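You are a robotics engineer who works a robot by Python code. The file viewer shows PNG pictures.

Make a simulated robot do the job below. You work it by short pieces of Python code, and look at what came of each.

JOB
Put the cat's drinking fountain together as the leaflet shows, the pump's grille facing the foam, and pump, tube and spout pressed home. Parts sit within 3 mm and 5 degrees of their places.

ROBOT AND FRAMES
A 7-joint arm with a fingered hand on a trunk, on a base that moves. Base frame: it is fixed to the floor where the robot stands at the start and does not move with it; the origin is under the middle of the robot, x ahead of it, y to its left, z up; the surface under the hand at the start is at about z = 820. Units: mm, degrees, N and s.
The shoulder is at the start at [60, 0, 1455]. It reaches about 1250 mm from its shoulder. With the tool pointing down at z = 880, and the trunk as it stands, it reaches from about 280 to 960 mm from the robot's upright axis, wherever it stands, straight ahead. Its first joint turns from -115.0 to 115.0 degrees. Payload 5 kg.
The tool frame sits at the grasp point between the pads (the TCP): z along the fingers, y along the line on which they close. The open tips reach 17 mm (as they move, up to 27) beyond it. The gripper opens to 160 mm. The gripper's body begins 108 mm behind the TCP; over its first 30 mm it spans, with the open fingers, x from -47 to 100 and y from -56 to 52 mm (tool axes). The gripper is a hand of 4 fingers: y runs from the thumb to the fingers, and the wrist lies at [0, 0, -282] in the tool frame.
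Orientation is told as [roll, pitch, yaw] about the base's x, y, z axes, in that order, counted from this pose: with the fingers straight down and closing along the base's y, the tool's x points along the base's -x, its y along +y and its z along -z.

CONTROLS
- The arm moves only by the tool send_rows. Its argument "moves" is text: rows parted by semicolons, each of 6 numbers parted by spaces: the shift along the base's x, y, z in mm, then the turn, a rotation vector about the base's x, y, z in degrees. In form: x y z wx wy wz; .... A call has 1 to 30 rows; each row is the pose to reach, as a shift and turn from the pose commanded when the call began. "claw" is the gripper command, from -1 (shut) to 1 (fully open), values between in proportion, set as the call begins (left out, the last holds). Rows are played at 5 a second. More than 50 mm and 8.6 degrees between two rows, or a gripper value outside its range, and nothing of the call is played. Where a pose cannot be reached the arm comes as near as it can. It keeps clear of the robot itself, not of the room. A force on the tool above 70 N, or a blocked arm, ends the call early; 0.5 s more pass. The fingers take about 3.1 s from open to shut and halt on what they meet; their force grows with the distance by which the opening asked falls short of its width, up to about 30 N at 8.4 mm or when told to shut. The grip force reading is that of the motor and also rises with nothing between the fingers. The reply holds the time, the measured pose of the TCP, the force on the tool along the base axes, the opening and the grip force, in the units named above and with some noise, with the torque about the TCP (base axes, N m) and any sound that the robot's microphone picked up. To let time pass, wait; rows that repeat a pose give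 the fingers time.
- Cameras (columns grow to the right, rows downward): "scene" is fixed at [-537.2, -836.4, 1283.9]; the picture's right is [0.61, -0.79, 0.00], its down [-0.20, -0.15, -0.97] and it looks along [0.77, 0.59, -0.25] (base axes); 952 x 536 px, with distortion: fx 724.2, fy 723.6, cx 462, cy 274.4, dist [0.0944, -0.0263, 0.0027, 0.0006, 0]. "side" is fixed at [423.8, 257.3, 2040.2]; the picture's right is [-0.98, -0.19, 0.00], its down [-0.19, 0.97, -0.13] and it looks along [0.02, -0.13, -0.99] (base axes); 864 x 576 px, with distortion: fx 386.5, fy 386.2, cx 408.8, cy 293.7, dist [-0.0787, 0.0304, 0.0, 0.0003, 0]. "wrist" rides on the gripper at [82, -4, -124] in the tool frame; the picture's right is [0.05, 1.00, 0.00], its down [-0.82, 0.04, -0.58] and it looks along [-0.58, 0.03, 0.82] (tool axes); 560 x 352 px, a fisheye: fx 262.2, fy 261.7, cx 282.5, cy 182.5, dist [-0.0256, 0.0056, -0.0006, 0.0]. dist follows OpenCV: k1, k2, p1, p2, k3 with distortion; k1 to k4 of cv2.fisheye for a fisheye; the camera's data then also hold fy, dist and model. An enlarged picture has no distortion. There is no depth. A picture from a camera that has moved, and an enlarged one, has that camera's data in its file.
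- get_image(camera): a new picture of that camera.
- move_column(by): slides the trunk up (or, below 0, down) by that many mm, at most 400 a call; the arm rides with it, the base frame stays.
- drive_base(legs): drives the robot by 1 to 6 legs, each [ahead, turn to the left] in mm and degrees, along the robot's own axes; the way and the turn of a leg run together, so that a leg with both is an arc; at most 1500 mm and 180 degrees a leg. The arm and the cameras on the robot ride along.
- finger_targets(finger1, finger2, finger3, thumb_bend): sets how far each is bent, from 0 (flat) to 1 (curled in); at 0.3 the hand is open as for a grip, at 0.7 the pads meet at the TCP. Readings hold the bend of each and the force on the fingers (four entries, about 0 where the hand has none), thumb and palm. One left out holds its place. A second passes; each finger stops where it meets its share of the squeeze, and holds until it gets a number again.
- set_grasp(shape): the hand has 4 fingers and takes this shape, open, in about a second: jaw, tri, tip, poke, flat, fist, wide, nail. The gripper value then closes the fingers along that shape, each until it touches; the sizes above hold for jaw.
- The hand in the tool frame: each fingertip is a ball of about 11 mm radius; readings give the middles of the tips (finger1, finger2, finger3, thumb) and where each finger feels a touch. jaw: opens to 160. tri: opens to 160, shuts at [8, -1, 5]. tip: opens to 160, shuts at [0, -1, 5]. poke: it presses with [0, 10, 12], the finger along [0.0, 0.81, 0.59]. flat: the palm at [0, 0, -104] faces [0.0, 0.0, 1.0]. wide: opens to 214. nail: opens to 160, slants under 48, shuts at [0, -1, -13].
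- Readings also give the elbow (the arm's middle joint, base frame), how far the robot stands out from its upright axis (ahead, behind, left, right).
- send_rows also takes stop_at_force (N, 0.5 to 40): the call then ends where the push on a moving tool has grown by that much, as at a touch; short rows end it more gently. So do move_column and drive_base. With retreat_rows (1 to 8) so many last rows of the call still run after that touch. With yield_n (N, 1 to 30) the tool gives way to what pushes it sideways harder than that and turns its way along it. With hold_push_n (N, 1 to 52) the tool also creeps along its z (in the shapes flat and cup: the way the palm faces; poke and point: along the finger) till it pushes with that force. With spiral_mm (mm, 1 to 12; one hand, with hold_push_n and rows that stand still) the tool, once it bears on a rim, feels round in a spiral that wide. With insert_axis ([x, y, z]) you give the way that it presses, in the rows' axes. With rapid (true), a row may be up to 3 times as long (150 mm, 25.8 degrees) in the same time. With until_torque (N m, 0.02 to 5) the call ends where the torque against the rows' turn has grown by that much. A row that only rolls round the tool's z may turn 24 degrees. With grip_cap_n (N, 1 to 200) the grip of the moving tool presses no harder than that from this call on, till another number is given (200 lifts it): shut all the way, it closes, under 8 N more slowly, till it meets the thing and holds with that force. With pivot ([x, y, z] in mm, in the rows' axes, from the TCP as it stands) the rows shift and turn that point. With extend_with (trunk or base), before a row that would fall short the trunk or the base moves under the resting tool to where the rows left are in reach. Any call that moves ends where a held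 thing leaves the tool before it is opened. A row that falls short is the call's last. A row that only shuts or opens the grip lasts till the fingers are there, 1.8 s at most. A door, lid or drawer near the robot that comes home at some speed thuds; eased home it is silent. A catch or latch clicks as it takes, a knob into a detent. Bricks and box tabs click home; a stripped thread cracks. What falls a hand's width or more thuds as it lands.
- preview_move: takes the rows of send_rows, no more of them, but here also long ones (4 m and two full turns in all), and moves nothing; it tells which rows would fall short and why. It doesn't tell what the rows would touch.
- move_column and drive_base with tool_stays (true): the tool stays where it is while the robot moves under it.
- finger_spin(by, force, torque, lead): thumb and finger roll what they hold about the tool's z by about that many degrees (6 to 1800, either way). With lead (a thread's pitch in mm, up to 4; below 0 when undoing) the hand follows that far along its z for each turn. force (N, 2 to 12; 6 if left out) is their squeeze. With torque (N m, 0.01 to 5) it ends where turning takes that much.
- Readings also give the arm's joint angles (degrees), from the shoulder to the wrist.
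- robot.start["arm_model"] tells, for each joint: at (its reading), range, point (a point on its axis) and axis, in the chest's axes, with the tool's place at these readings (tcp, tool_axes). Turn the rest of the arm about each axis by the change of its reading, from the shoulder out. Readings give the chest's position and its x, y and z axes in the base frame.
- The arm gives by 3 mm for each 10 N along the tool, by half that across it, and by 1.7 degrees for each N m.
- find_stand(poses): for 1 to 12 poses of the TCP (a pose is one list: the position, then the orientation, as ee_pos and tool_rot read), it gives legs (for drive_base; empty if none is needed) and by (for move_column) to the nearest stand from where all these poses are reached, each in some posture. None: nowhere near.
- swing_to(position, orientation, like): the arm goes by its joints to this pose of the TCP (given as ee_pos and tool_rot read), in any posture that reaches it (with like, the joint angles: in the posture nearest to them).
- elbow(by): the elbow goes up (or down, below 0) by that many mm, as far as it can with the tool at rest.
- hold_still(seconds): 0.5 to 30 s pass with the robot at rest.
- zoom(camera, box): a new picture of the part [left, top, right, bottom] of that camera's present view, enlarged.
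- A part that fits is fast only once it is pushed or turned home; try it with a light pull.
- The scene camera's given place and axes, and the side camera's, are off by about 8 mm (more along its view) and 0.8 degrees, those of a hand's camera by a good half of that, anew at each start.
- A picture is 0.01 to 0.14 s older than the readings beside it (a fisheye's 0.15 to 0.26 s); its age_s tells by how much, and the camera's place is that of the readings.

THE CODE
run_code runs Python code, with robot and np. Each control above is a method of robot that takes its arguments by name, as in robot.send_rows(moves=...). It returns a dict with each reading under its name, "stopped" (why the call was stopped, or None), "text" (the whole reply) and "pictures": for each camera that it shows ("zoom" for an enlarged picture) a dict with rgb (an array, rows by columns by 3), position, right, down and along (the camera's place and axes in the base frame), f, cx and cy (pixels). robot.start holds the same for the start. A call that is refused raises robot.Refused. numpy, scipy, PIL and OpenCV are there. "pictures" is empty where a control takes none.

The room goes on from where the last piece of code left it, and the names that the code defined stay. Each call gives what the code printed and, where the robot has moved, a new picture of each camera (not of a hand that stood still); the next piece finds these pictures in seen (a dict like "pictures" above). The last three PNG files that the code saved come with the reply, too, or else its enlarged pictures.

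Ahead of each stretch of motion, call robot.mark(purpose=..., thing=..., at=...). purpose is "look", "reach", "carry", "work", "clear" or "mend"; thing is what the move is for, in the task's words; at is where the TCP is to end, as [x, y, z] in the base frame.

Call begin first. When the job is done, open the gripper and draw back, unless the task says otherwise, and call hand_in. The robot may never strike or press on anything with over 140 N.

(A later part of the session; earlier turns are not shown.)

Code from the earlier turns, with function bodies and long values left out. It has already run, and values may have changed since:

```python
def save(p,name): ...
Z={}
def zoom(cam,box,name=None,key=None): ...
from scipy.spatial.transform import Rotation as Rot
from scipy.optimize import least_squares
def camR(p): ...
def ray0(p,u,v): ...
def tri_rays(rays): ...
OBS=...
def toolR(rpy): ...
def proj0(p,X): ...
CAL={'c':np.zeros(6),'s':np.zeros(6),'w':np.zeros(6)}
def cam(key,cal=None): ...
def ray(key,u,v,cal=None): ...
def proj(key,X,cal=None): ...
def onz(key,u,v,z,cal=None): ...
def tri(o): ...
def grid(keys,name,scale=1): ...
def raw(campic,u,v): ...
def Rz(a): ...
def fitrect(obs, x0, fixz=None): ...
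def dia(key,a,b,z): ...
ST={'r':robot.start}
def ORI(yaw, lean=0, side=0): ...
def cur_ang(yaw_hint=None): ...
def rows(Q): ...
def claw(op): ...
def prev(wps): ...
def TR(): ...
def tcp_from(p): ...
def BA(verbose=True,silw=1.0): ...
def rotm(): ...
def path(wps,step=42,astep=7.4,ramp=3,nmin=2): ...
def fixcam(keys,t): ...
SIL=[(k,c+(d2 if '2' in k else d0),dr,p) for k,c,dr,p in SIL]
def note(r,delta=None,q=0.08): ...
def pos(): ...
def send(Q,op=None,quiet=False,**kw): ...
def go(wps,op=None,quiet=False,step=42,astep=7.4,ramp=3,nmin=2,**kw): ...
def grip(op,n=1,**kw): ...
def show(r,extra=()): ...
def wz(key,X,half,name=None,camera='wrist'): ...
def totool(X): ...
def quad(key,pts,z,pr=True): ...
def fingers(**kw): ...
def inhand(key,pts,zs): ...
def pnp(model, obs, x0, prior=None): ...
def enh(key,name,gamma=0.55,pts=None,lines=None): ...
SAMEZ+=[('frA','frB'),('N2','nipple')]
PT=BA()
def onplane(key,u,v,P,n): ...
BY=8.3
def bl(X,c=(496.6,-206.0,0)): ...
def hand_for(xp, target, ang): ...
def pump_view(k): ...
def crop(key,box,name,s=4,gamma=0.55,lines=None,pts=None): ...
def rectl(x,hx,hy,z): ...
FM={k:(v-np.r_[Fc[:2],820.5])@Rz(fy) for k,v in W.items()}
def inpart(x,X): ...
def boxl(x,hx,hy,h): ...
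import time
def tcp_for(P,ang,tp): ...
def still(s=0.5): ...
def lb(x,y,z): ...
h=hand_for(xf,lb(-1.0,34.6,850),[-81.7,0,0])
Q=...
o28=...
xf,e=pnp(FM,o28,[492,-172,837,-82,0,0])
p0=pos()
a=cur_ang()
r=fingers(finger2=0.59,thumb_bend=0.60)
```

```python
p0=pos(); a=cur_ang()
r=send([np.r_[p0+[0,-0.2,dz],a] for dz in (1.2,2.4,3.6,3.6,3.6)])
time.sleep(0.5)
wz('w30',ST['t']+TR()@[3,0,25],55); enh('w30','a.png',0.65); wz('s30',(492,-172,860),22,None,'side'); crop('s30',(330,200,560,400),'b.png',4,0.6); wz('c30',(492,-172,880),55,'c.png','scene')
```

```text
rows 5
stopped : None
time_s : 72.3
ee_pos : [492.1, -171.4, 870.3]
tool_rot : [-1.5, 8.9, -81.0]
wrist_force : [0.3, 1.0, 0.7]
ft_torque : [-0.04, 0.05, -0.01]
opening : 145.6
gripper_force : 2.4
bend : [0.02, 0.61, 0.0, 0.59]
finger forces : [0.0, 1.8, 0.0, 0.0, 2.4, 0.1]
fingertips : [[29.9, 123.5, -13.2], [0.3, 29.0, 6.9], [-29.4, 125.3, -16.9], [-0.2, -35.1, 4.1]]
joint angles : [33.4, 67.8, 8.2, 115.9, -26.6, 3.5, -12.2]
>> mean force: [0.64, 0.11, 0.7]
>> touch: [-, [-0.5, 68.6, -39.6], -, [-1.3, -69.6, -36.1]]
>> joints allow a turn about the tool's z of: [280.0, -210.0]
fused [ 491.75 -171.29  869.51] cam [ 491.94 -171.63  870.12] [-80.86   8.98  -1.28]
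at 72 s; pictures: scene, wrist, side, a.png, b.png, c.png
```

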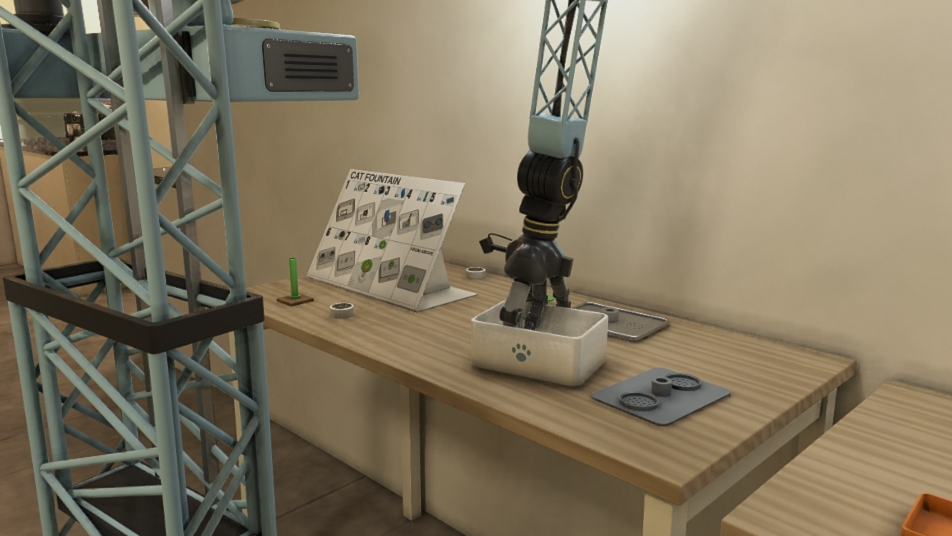

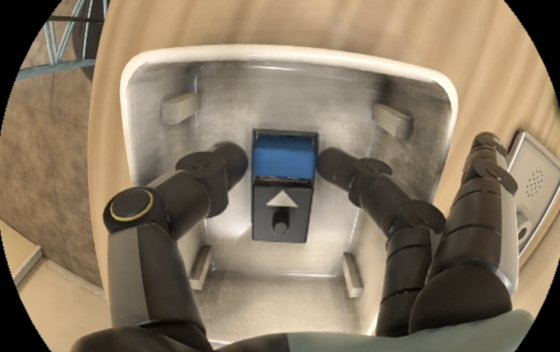

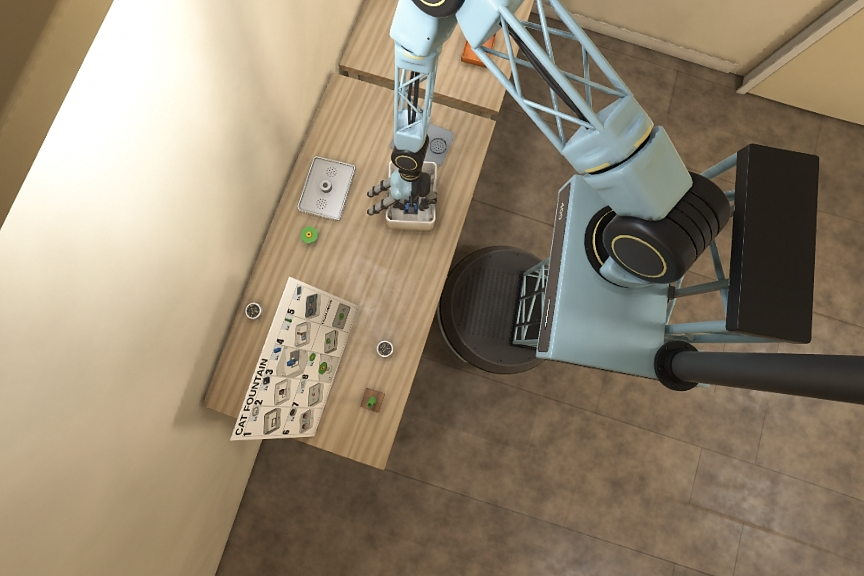

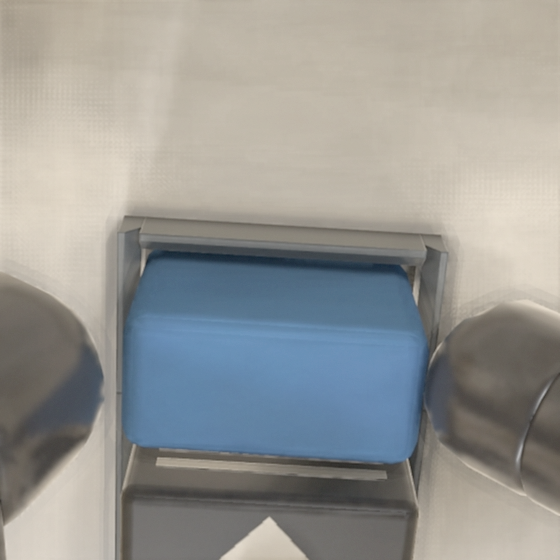

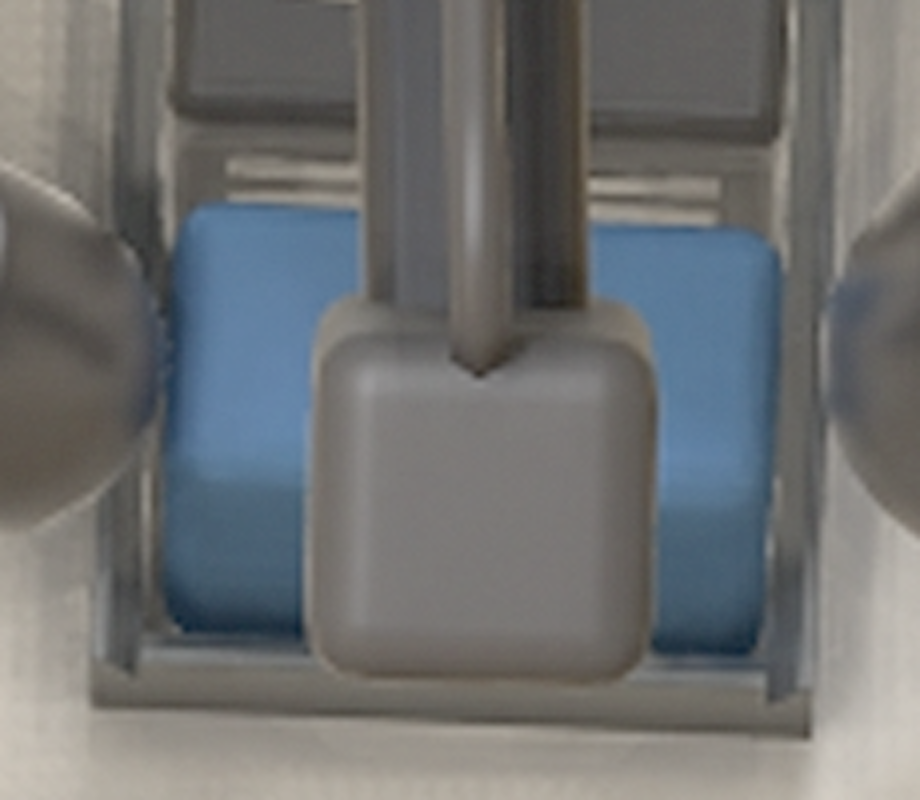

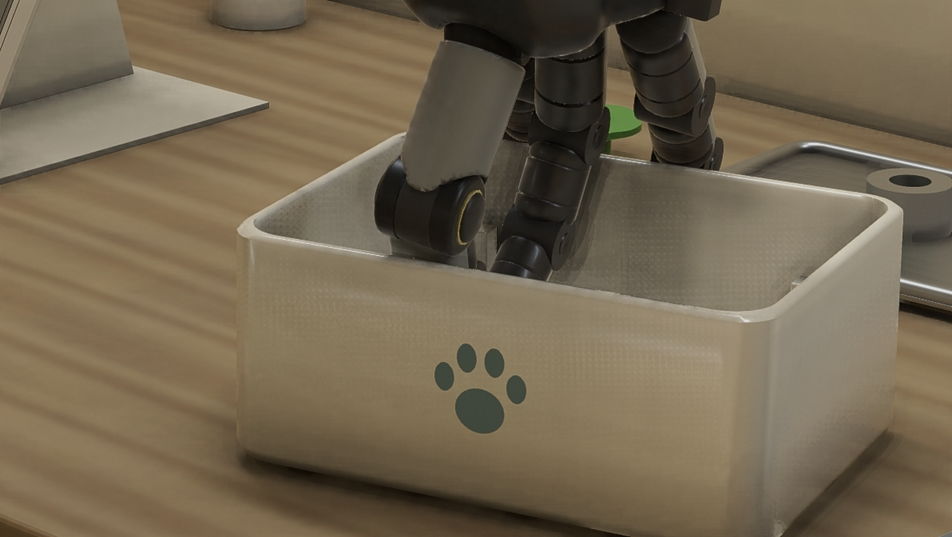

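```python
o30=[('w30',k,*v) for k,v in {'t1':(126,319),'t2':(427,334),'t3':(414,463),'t4':(125,444)}.items()]
print(pnp(FM,o30,[492,-172,831,-82,0,0],prior=lambda x:[x[4],x[5]]))
robot.mark(purpose='reach',thing='tube',at=[496.8,439.1,900])
p0=pos()
r=go([(p0[0],p0[1],905,-80.8,8,-1),(494,-140,955,-76,5,0),(497,200,985,-45,0,1.5),(497,425,965,-31,0,2),(496.8,439.1,945,-30,0,2)],op=42,step=42,ramp=3)
time.sleep(0.5)
wz('w31',(496.8,439.1,890),75,'a.png'); wz('c31',(496.8,439.1,900),45,'b.png','scene'); wz('s31',(494,-195,850),20,'c.png','side')
print(proj('w31',PT['tube_top']),proj('w31',np.r_[PT['tube_top'][:2],834]),proj('w31',np.array([PT[k] for k in ('standA','standB','standC')])))
```

```text
(array([ 490.17, -171.72,  828.63,  -81.83,    0.06,    0.01]), np.float64(0.14657523218349808))
rows 19
stopped : None
time_s : 76.6
ee_pos : [497.4, 440.3, 943.8]
tool_rot : [1.7, -0.3, -30.5]
wrist_force : [-0.5, -0.5, 0.5]
ft_torque : [0.02, 0.02, -0.02]
opening : 41.8
gripper_force : 0.0
bend : [0.01, 0.6, 0.01, 0.59]
finger forces : [0.0, 0.0, 0.0, 0.0, 0.0, 0.0]
fingertips : [[29.8, 125.2, -15.0], [-0.5, 31.3, 6.9], [-29.7, 125.1, -15.4], [-0.2, -35.1, 4.1]]
joint angles : [-42.2, 61.1, 3.5, 104.9, -13.1, 12.5, -2.9]
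>> joints allow a turn about the tool's z of: [250.0, -220.0]
fused [497.02 439.54 944.43] cam [497.01 439.5  944.13] [-30.43  -0.16   1.89]
[290.08 367.53] [274.56 220.04] [[217.26 335.31]
 [131.86 152.15]
 [337.95  64.27]]
at 77 s; pictures: scene, wrist, side, a.png, b.png, c.png
```

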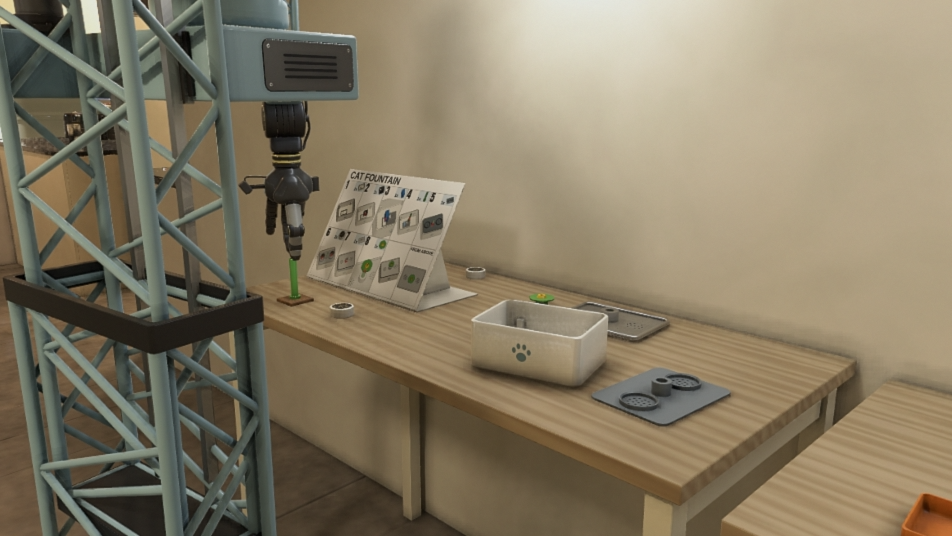

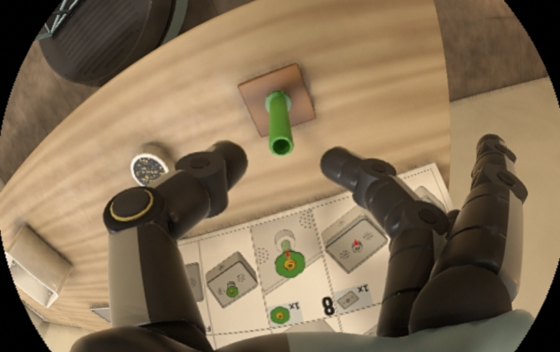

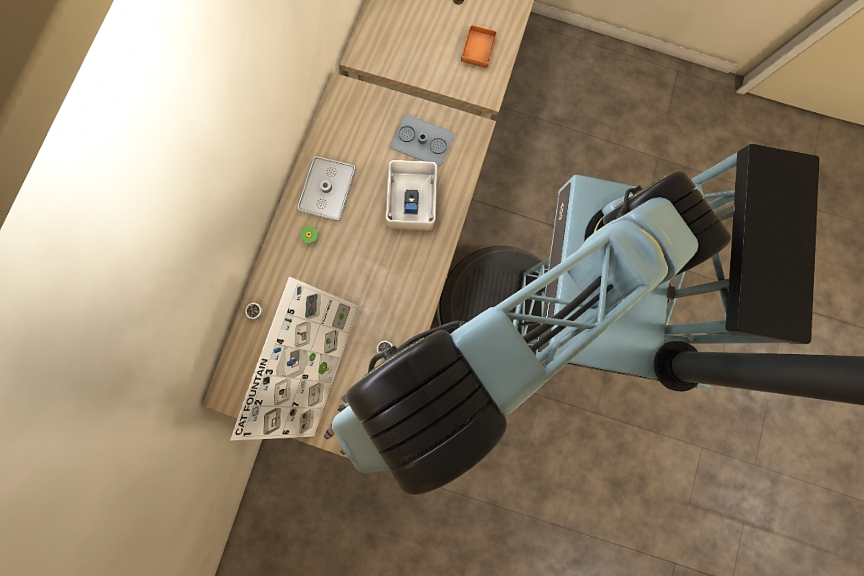

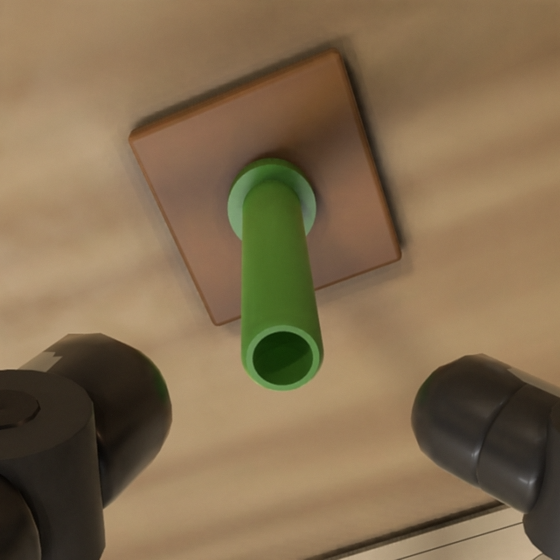

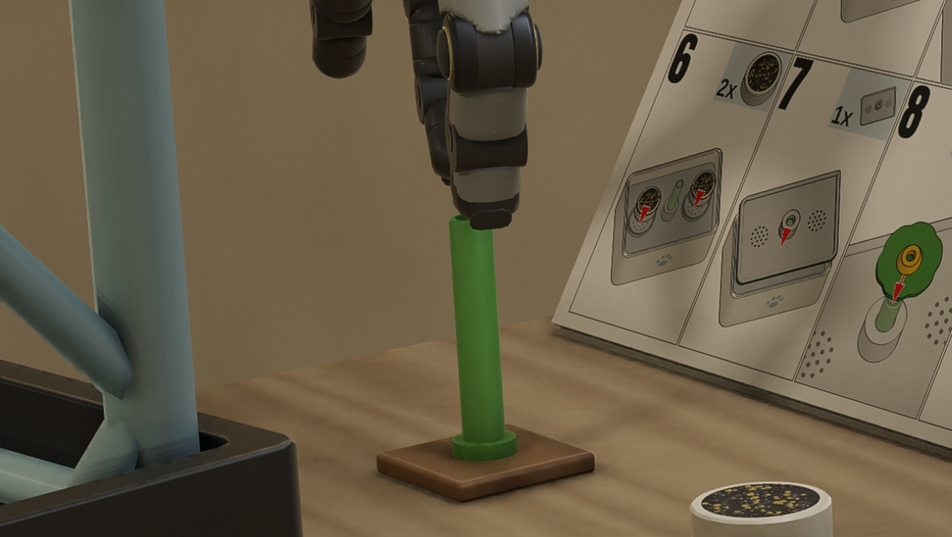

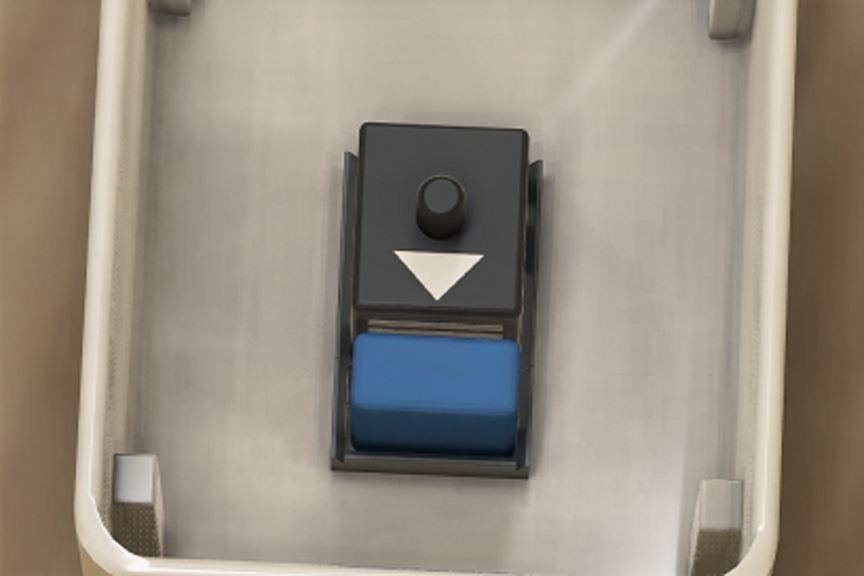

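```python
OBS['tube_top'].append(('w31',283.5,357)); OBS['standA'].append(('w31',216,325)); OBS['standB'].append(('w31',129,137)); OBS['standC'].append(('w31',339,48)); OBS['standD'].append(('w31',401,259))
OBS['spout'].append(('w16_sp',229,250)); OBS['foam']=[('w16_foam',260,321),('s_leaf',363.5,159),('c_foam',322,281)]
OBS['frB']+=[('w27',165,235),('w15_frame',456,180),('w12_frame',499,280),('w28',129,232)]; OBS['frC']=[('w27',377,248),('w15_frame',486,387),('w28',461,255),('s_frame',316,447)]
OBS['Nb']=[('w27',254,530),('w15_frame',263,393),('w13_pump',329,393),('s31',440.5,194)]
OBS['Ab']=[('w28',281,519),('w15_frame',357,353),('w13_pump',456,338),('s31',437,301)]
OBS['standA2']=[('w7_pump',101,480),('s_pump',361,67),('c_pump',498,356)]
SAMEZ+=[('frB','frC')]
import re
from scipy.sparse import lil_matrix
def pid(key):
    m=re.match(r'w(\d+)',key); return int(m.group(1)) if m else None
def BA2(silw=1.0,sp=0.7,sr=0.12,verbose=True):
    names=list(OBS); X0=[tri(OBS[k])[0] for k in names]
    ids=sorted({pid(a[0]) for o in OBS.values() for a in o if a[0][0]=='w'})
    x0=np.r_[CAL['c'],CAL['s'],CAL['w'],11.,np.zeros(6*len(ids)),np.ravel(X0)]; n0=19+6*len(ids)
    ob=[(i,a) for i,k in enumerate(names) for a in OBS[k]]
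    def pack(L):
        R=np.array([camR(Z[a[0]]) for a in L]); P=np.array([Z[a[0]]['position'] for a in L],float)
        d=np.array([[(a[1]-Z[a[0]]['cx'])/Z[a[0]]['f'],(a[2]-Z[a[0]]['cy'])/Z[a[0]]['f'],1] for a in L]); d/=np.linalg.norm(d,axis=1)[:,None]
        c=np.array(['csw'.index(a[0][0]) for a in L]); j=np.array([ids.index(pid(a[0])) if a[0][0]=='w' else -1 for a in L]); return R,P,d,c,j
    A=pack([a for i,a in ob]); ii=np.array([i for i,a in ob]); sig=np.where(A[3]==2,0.35,0.45)
    sl=[(k,u,v) for k,c,dr,pts in SIL for u,v in pts]; B=pack(sl); SC=np.array([c for k,c,dr,pts in SIL for _ in pts]); SD=np.array([dr for k,c,dr,pts in SIL for _ in pts])
    def rays(Pk,x,per=True):
        R,P,d,c,j=Pk; C=x[:18].reshape(3,6); E=np.vstack([x[19:n0].reshape(-1,6),np.zeros(6)])[j]*per
        dd=Rot.from_rotvec(np.radians(C[c,3:]+E[:,3:])).apply(d)
        return P+np.einsum('nij,nj->ni',R,C[c,:3]+E[:,:3]),np.einsum('nij,nj->ni',R,dd)
    def f(x):
        X=x[n0:].reshape(-1,3); o,d=rays(A,x); w=X[ii]-o; r1=(w-d*(w*d).sum(1)[:,None])/sig[:,None]
        o,d=rays(B,x,False); w=SC-o; r2=silw*(np.linalg.norm(w-d*(w*d).sum(1)[:,None],axis=1)-x[18]-SD)/1.5
        z=[(X[names.index(a),2]-X[names.index(b),2])/0.3 for a,b in SAMEZ]
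        return np.r_[r1.ravel(),r2,z,x[:6]/[6,6,10,.6,.6,.6],x[6:12]/[6,6,10,.6,.6,.6],x[12:18]/[4,4,5,.4,.4,.4],(x[18]-11)/.5,(x[19:n0].reshape(-1,6)/([sp]*3+[sr]*3)).ravel()]
    s=least_squares(f,x0,loss='soft_l1'); x=s.x
    CAL.update({'c':x[:6],'s':x[6:12],'w':x[12:18]}); PT=dict(zip(names,x[n0:].reshape(-1,3)))
    print(CAL,x[18],s.cost)
    if verbose:
        for i,e in zip(ids,x[19:n0].reshape(-1,6)): print(i,e)
        for k in names: print(k,PT[k],np.round(tri(OBS[k])[1],1))
    return PT
CAL_old={k:v.copy() for k,v in CAL.items()}
PT=BA2()
```

```text
{'c': array([  2.23, -10.59,  15.61,  -0.18,  -0.26,   0.12]), 's': array([-1.46,  0.31, 10.47,  0.27,  0.34, -0.05]), 'w': array([-1.78,  3.96,  1.1 ,  0.19,  0.15,  0.35])} 10.701422287120053 48.82013958535232
0 [ 0.78  0.05 -0.07 -0.06  0.06  0.13]
1 [ 0.33 -0.86 -0.34  0.2   0.05  0.25]
2 [-0.78 -0.05  0.05  0.01 -0.06 -0.01]
3 [-0.93 -0.01  0.08 -0.   -0.04 -0.  ]
6 [ 0.05 -0.36 -0.12  0.06  0.01  0.  ]
7 [-0.09  0.26 -0.15 -0.1  -0.   -0.05]
10 [-0.44  0.06 -0.16  0.2  -0.05 -0.07]
12 [ 0.15 -0.02 -0.06  0.    0.01  0.  ]
13 [ 0.01 -0.18 -0.06  0.01  0.   -0.  ]
15 [-0.36 -0.04  0.18 -0.01 -0.04 -0.02]
16 [-0.08  0.19  0.19 -0.01 -0.01 -0.02]
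27 [ 0.7  -0.19  0.01  0.02  0.05  0.  ]
28 [ 0.19  0.38  0.14 -0.03  0.01  0.  ]
31 [ 0.05  0.19  0.38 -0.09  0.01 -0.02]
tray_boss [ 501.5  -424.6   846.39] [0.7 0.2 1.2 1. ]
tray_near [ 445.65 -413.17  825.86] [0.7 0.3 1.1 0.9]
tray_far [ 557.14 -435.99  825.82] [0.6 0.4 1.3 0.9]
lid_boss [ 780.16 -197.88  848.  ] [0.1 0.4 1.6 1.6]
lid_hm [ 775.85 -254.91  827.87] [0.2 0.3 1.5 1.2]
lid_hp [ 783.59 -140.6   828.  ] [0.2 1.5 1.4]
spout [795.32 -27.64 847.24] [0.3 1.  1.2 0.2]
tube_top [495.86 439.26 920.01] [0.3 0.3 0.7 0.8]
nipple [495.84 526.7  867.15] [0.4 0.7 1.9 0.7 0.9]
apex [498.44 507.48 855.78] [0.1 1.1 1.6 1.  1.1]
f1 [488.22 279.3  839.74] [0. 0.]
f2 [915.18 242.94 839.77] [0.1 0.1]
foam [756.7   92.11 853.53] [0.3 0.4 0.1]
standA [521.09 406.29 827.08] [0.5 0.2 0.4]
standB [462.86 413.75 827.15] [1.4 0.8 1.9 0.9]
tabN [ 267.56 -548.21  819.93] [0.7 0.7]
tabF [ 860.49 -623.61  819.96] [0. 0.]
pumpfoot [480.41 502.79 820.05] [0.2 0.2]
standC [469.98 472.45 826.7 ] [1.  0.5 0.7 0.9]
standD [528.53 464.78 828.07] [1.5 0.5 1.1]
triL [506.78 519.69 855.45] [2.  0.9 0.2 0.9 1. ]
triR [486.98 516.91 855.96] [1.9 0.8 0.4 0.7 0.8]
frA [ 479.62 -234.12  839.49] [0.6 0.6]
frB [ 468.5  -162.89  839.46] [0.7 0.1 0.7 0.6 0.7 0.5]
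N2 [517.99 340.76 867.15] [0.7 0.5 0.2]
A2 [501.29 330.51 856.01] [0.8 0.5 0.3]
pN10 [ 496.58 -204.13  942.15] [0.6 0.6]
frC [ 512.75 -156.33  839.47] [0.7 0.1 0.5 0.5]
Nb [ 497.35 -205.72  879.67] [0.7 0.4 0.3 0.5]
Ab [ 494.69 -186.43  867.37] [0.3 0.2 0.6 0.2]
standA2 [521.57 406.08 824.89] [1.9 0.5 1.5]
at 77 s; pictures: none, as the robot has not moved
```

```python
T=onz('w31',283.5,357,PT['tube_top'][2]); print(T,PT['tube_top'],totool(T))
tt=(T+PT['tube_top'])/2
h=tcp_for([tt[0],tt[1],895],[-30.3,0,2],[0,-1,5.5]); print(h)
r=go([h],step=16,ramp=2,quiet=True); print(r['stopped'],ST['t'],r['ee_pos'],r['tcp_cam'],r['wrist_force'])
time.sleep(0.5)
wz('w32',(496,439,880),85,'a.png'); wz('c32',(496,439,885),36,'b.png','scene')
print(proj('w32',PT['tube_top']),[proj('w32',ST['t']+TR()@np.array(t)) for t in r['fingertips']],[proj('c32',ST['t']+TR()@np.array(t)) for t in r['fingertips']])
```

```text
[495.57 439.29 920.01] [495.86 439.26 920.01] [ 1.2  -1.75 24.38]
[496.12 439.97 900.53 -30.3    0.     2.  ]
None [496.16 439.87 900.85] [496.3, 440.0, 901.2] [496.14 439.45 901.39] [0.6, 1.1, 0.6]
[290.5  410.52] [array([1083.18,  271.81]), array([442.93, 340.99]), array([895.19, 537.73]), array([109.43, 334.5 ])] [array([310.29,  81.21]), array([460.15, 214.48]), array([498.37,  64.93]), array([496.89, 263.39])]
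at 78 s; pictures: scene, wrist, side, a.png, b.png
```

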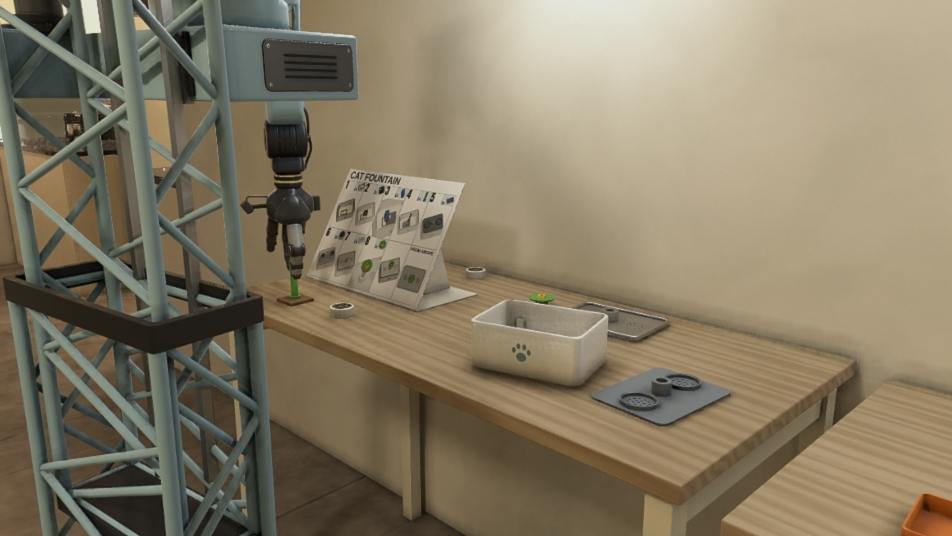

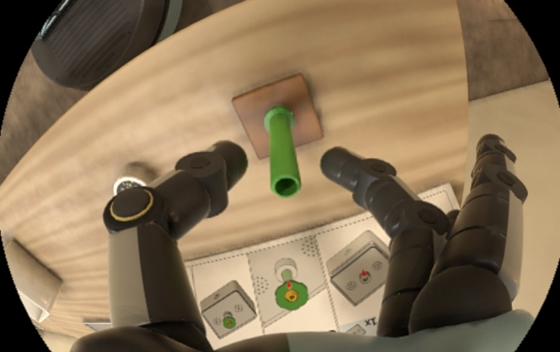

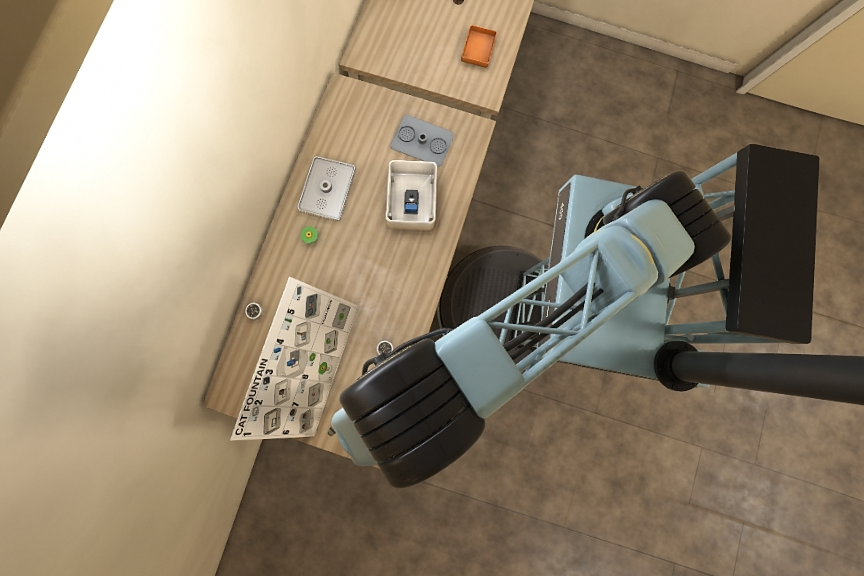

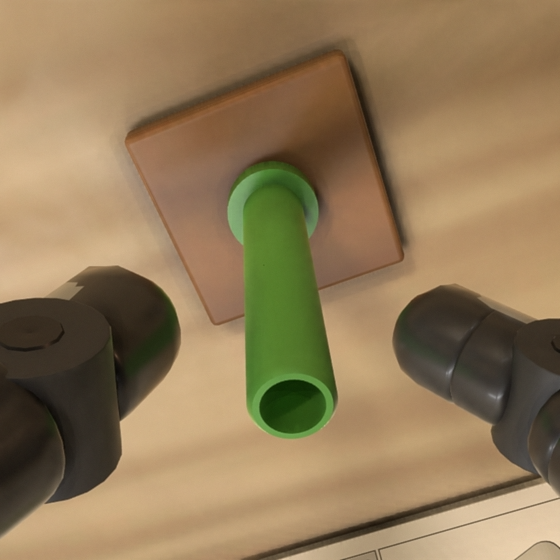

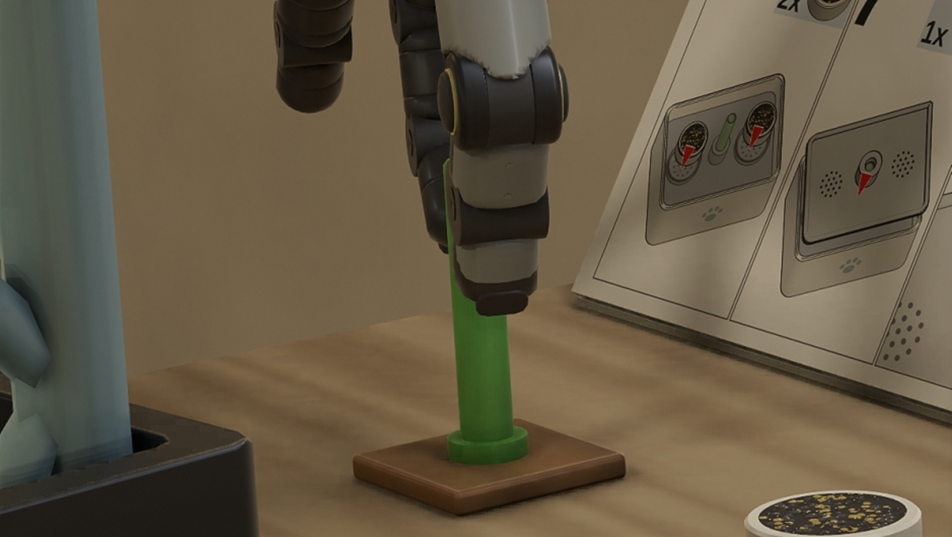

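```python
r=grip(0,n=2,grip_cap_n=8)
time.sleep(0.8)
wz('w33',(496,439,880),85,'a.png'); wz('c33',(496,439,885),36,'b.png','scene')
```

```text
stopped : None
time_s : 80.5
ee_pos : [495.9, 439.8, 900.7]
tool_rot : [2.3, -0.1, -30.1]
wrist_force : [0.2, -0.2, 0.3]
ft_torque : [-0.01, 0.02, -0.02]
opening : 11.0
gripper_force : 7.7
bend : [0.19, 0.68, 0.19, 0.66]
finger forces : [0.0, 7.4, 0.1, 0.0, 7.2, 0.0]
fingertips : [[30.0, 103.8, 0.2], [-0.2, 14.3, 5.5], [-29.8, 104.0, 0.0], [-0.4, -19.4, 4.4]]
joint angles : [-42.3, 65.6, 3.2, 102.8, -13.4, 9.7, -3.1]
>> mean force: [-0.07, -0.05, 0.02]
>> touch: [-, [-1.1, 7.0, 6.4], -, [0.9, -9.2, 4.0]]
>> joints allow a turn about the tool's z of: [250.0, -220.0]
fused [496.06 439.78 900.83] cam [495.74 439.34 900.89] [-30.     0.12   2.25]
at 80 s; pictures: scene, wrist, side, a.png, b.png
```

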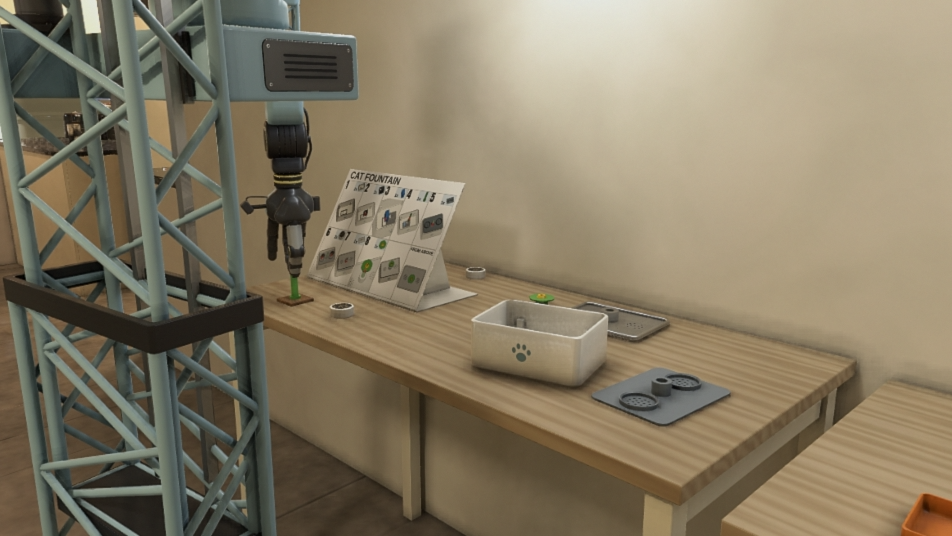

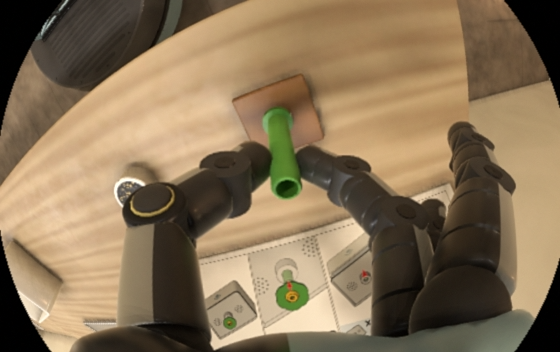

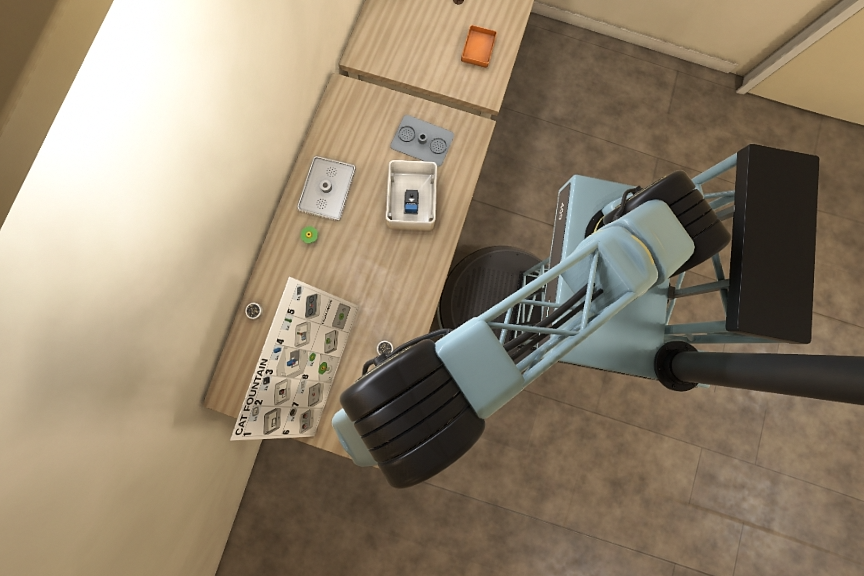

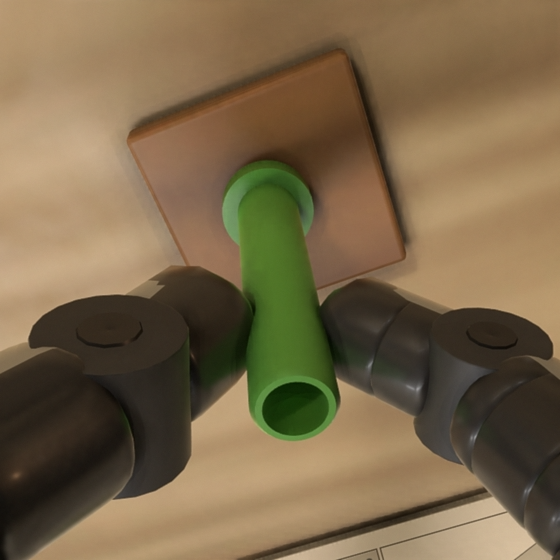

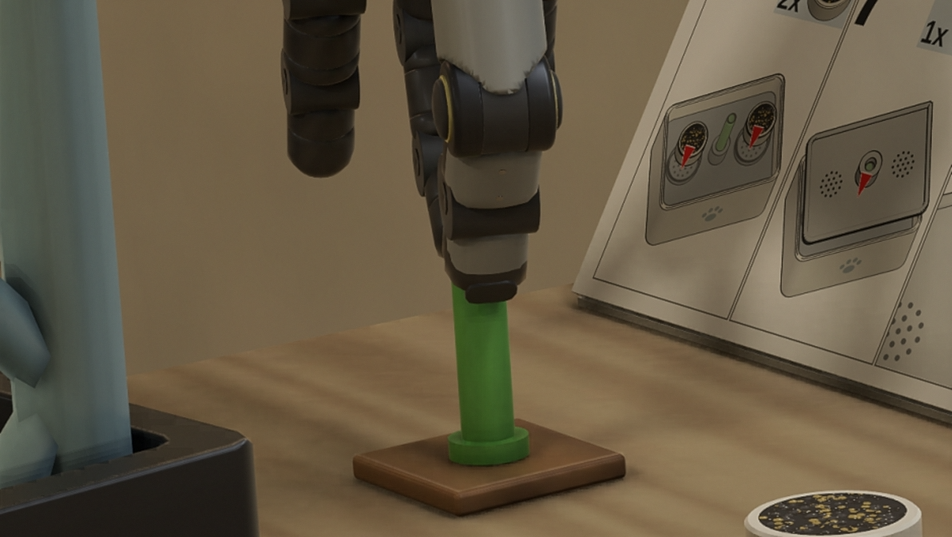

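```python
robot.mark(purpose='carry',thing='tube',at=[497.4,-205.7,941])
p0=pos(); a=cur_ang()
r=send([np.r_[p0+[0,0,dz],a] for dz in (4,10,18,28,38)])
time.sleep(0.5)
wz('w34',ST['t']+[0,0,-20],85,'a.png'); wz('c34',ST['t']+[0,0,-35],36,'b.png','scene')
```

```text
rows 5
stopped : None
time_s : 82.0
ee_pos : [497.7, 440.9, 938.2]
tool_rot : [2.3, -0.1, -30.1]
wrist_force : [0.7, -0.1, -1.2]
ft_torque : [-0.04, 0.02, 0.0]
opening : 11.1
gripper_force : 8.6
bend : [0.28, 0.68, 0.24, 0.66]
finger forces : [0.1, 7.6, 0.0, 0.0, 7.5, 0.0]
fingertips : [[29.9, 93.9, 3.9], [-0.2, 14.3, 5.5], [-30.1, 98.0, 4.1], [-0.4, -19.4, 4.4]]
joint angles : [-41.8, 61.5, 3.8, 105.0, -13.3, 11.6, -3.4]
>> touch: [-, [-0.4, 7.3, 6.5], -, [1.0, -8.2, 3.7]]
>> joints allow a turn about the tool's z of: [250.0, -220.0]
fused [496.39 440.2  938.85] cam [496.59 441.38 939.6 ] [-29.99   0.04   2.25]
at 82 s; pictures: scene, wrist, side, a.png, b.png
```

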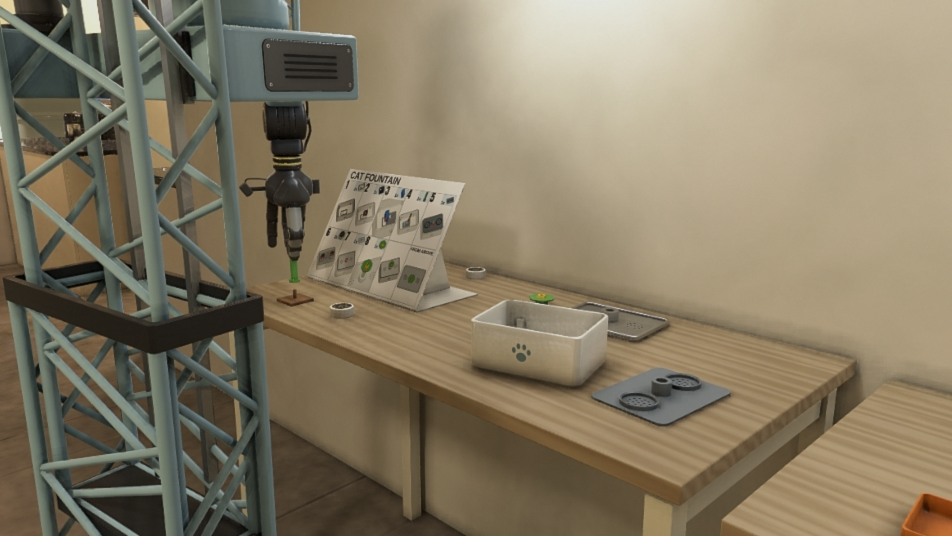

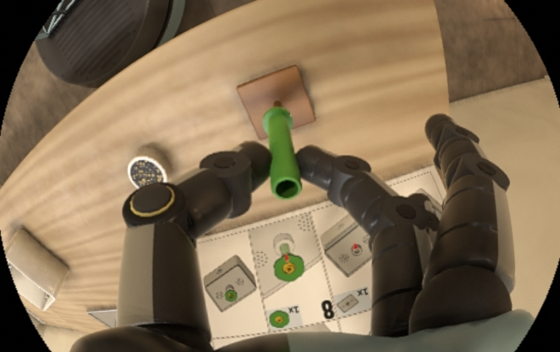

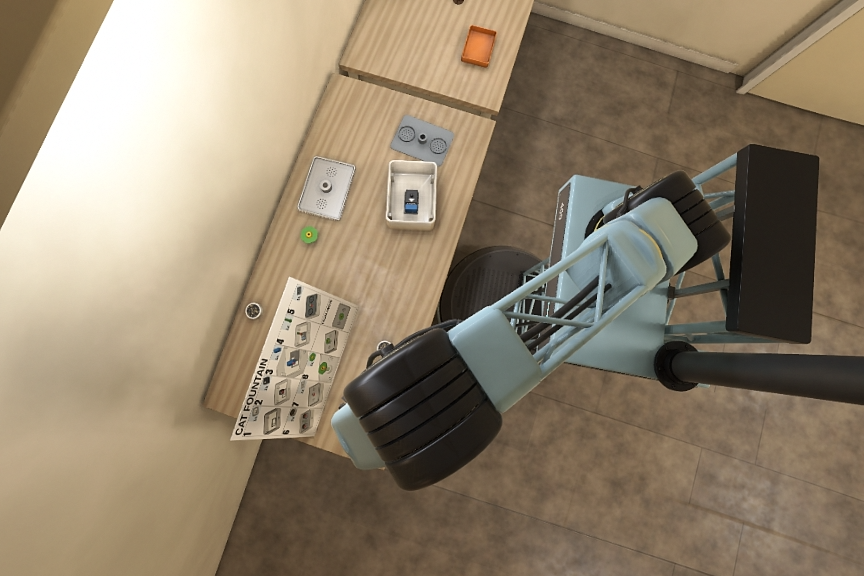

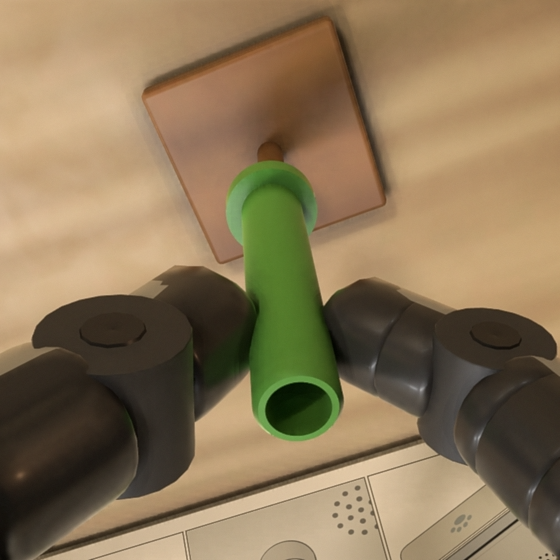

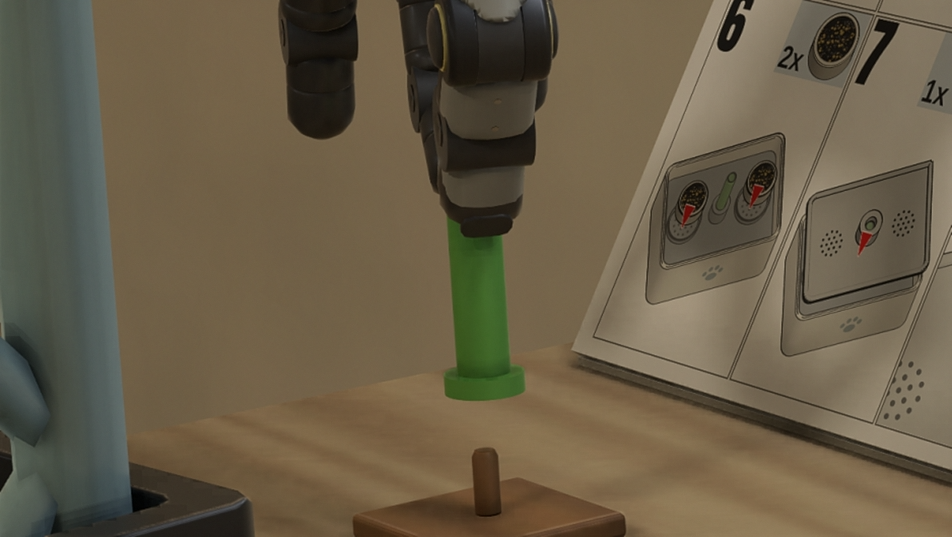

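```python
r=go([(497,380,975,-29,0,2.5),(497,0,1010,-18,0,3),(497.5,-180,1000,-12,0,3.3),(497.6,-205,968,-11.4,0,3.4)],step=38,ramp=3)
time.sleep(0.5)
wz('w35',ST['t']+[0,0,-30],80,'a.png'); wz('w35b',(497.4,-205.7,885),32); enh('w35b','b.png',0.7); wz('c35',ST['t']+[0,0,-40],48,'c.png','scene')
```

```text
rows 21
stopped : None
time_s : 86.7
ee_pos : [499.0, -205.9, 967.8]
tool_rot : [3.2, 0.0, -11.8]
wrist_force : [-0.2, 0.5, -1.2]
ft_torque : [0.01, 0.0, 0.0]
opening : 11.1
gripper_force : 8.0
bend : [0.28, 0.68, 0.24, 0.66]
finger forces : [0.0, 7.5, 0.0, 0.1, 7.5, 0.0]
fingertips : [[29.9, 93.9, 3.9], [-0.2, 14.3, 5.5], [-30.1, 98.0, 4.1], [-0.4, -19.4, 4.4]]
joint angles : [34.2, 55.4, 8.0, 123.6, -58.1, 4.2, -49.8]
>> touch: [-, [0.1, 7.1, 5.5], -, [0.1, -9.4, 3.9]]
>> joints allow a turn about the tool's z of: [350.0, -140.0]
fused [ 498.53 -205.48  967.97] cam [ 499.57 -205.86  968.09] [-11.66   0.02   3.18]
at 87 s; pictures: scene, wrist, side, a.png, b.png, c.png
```

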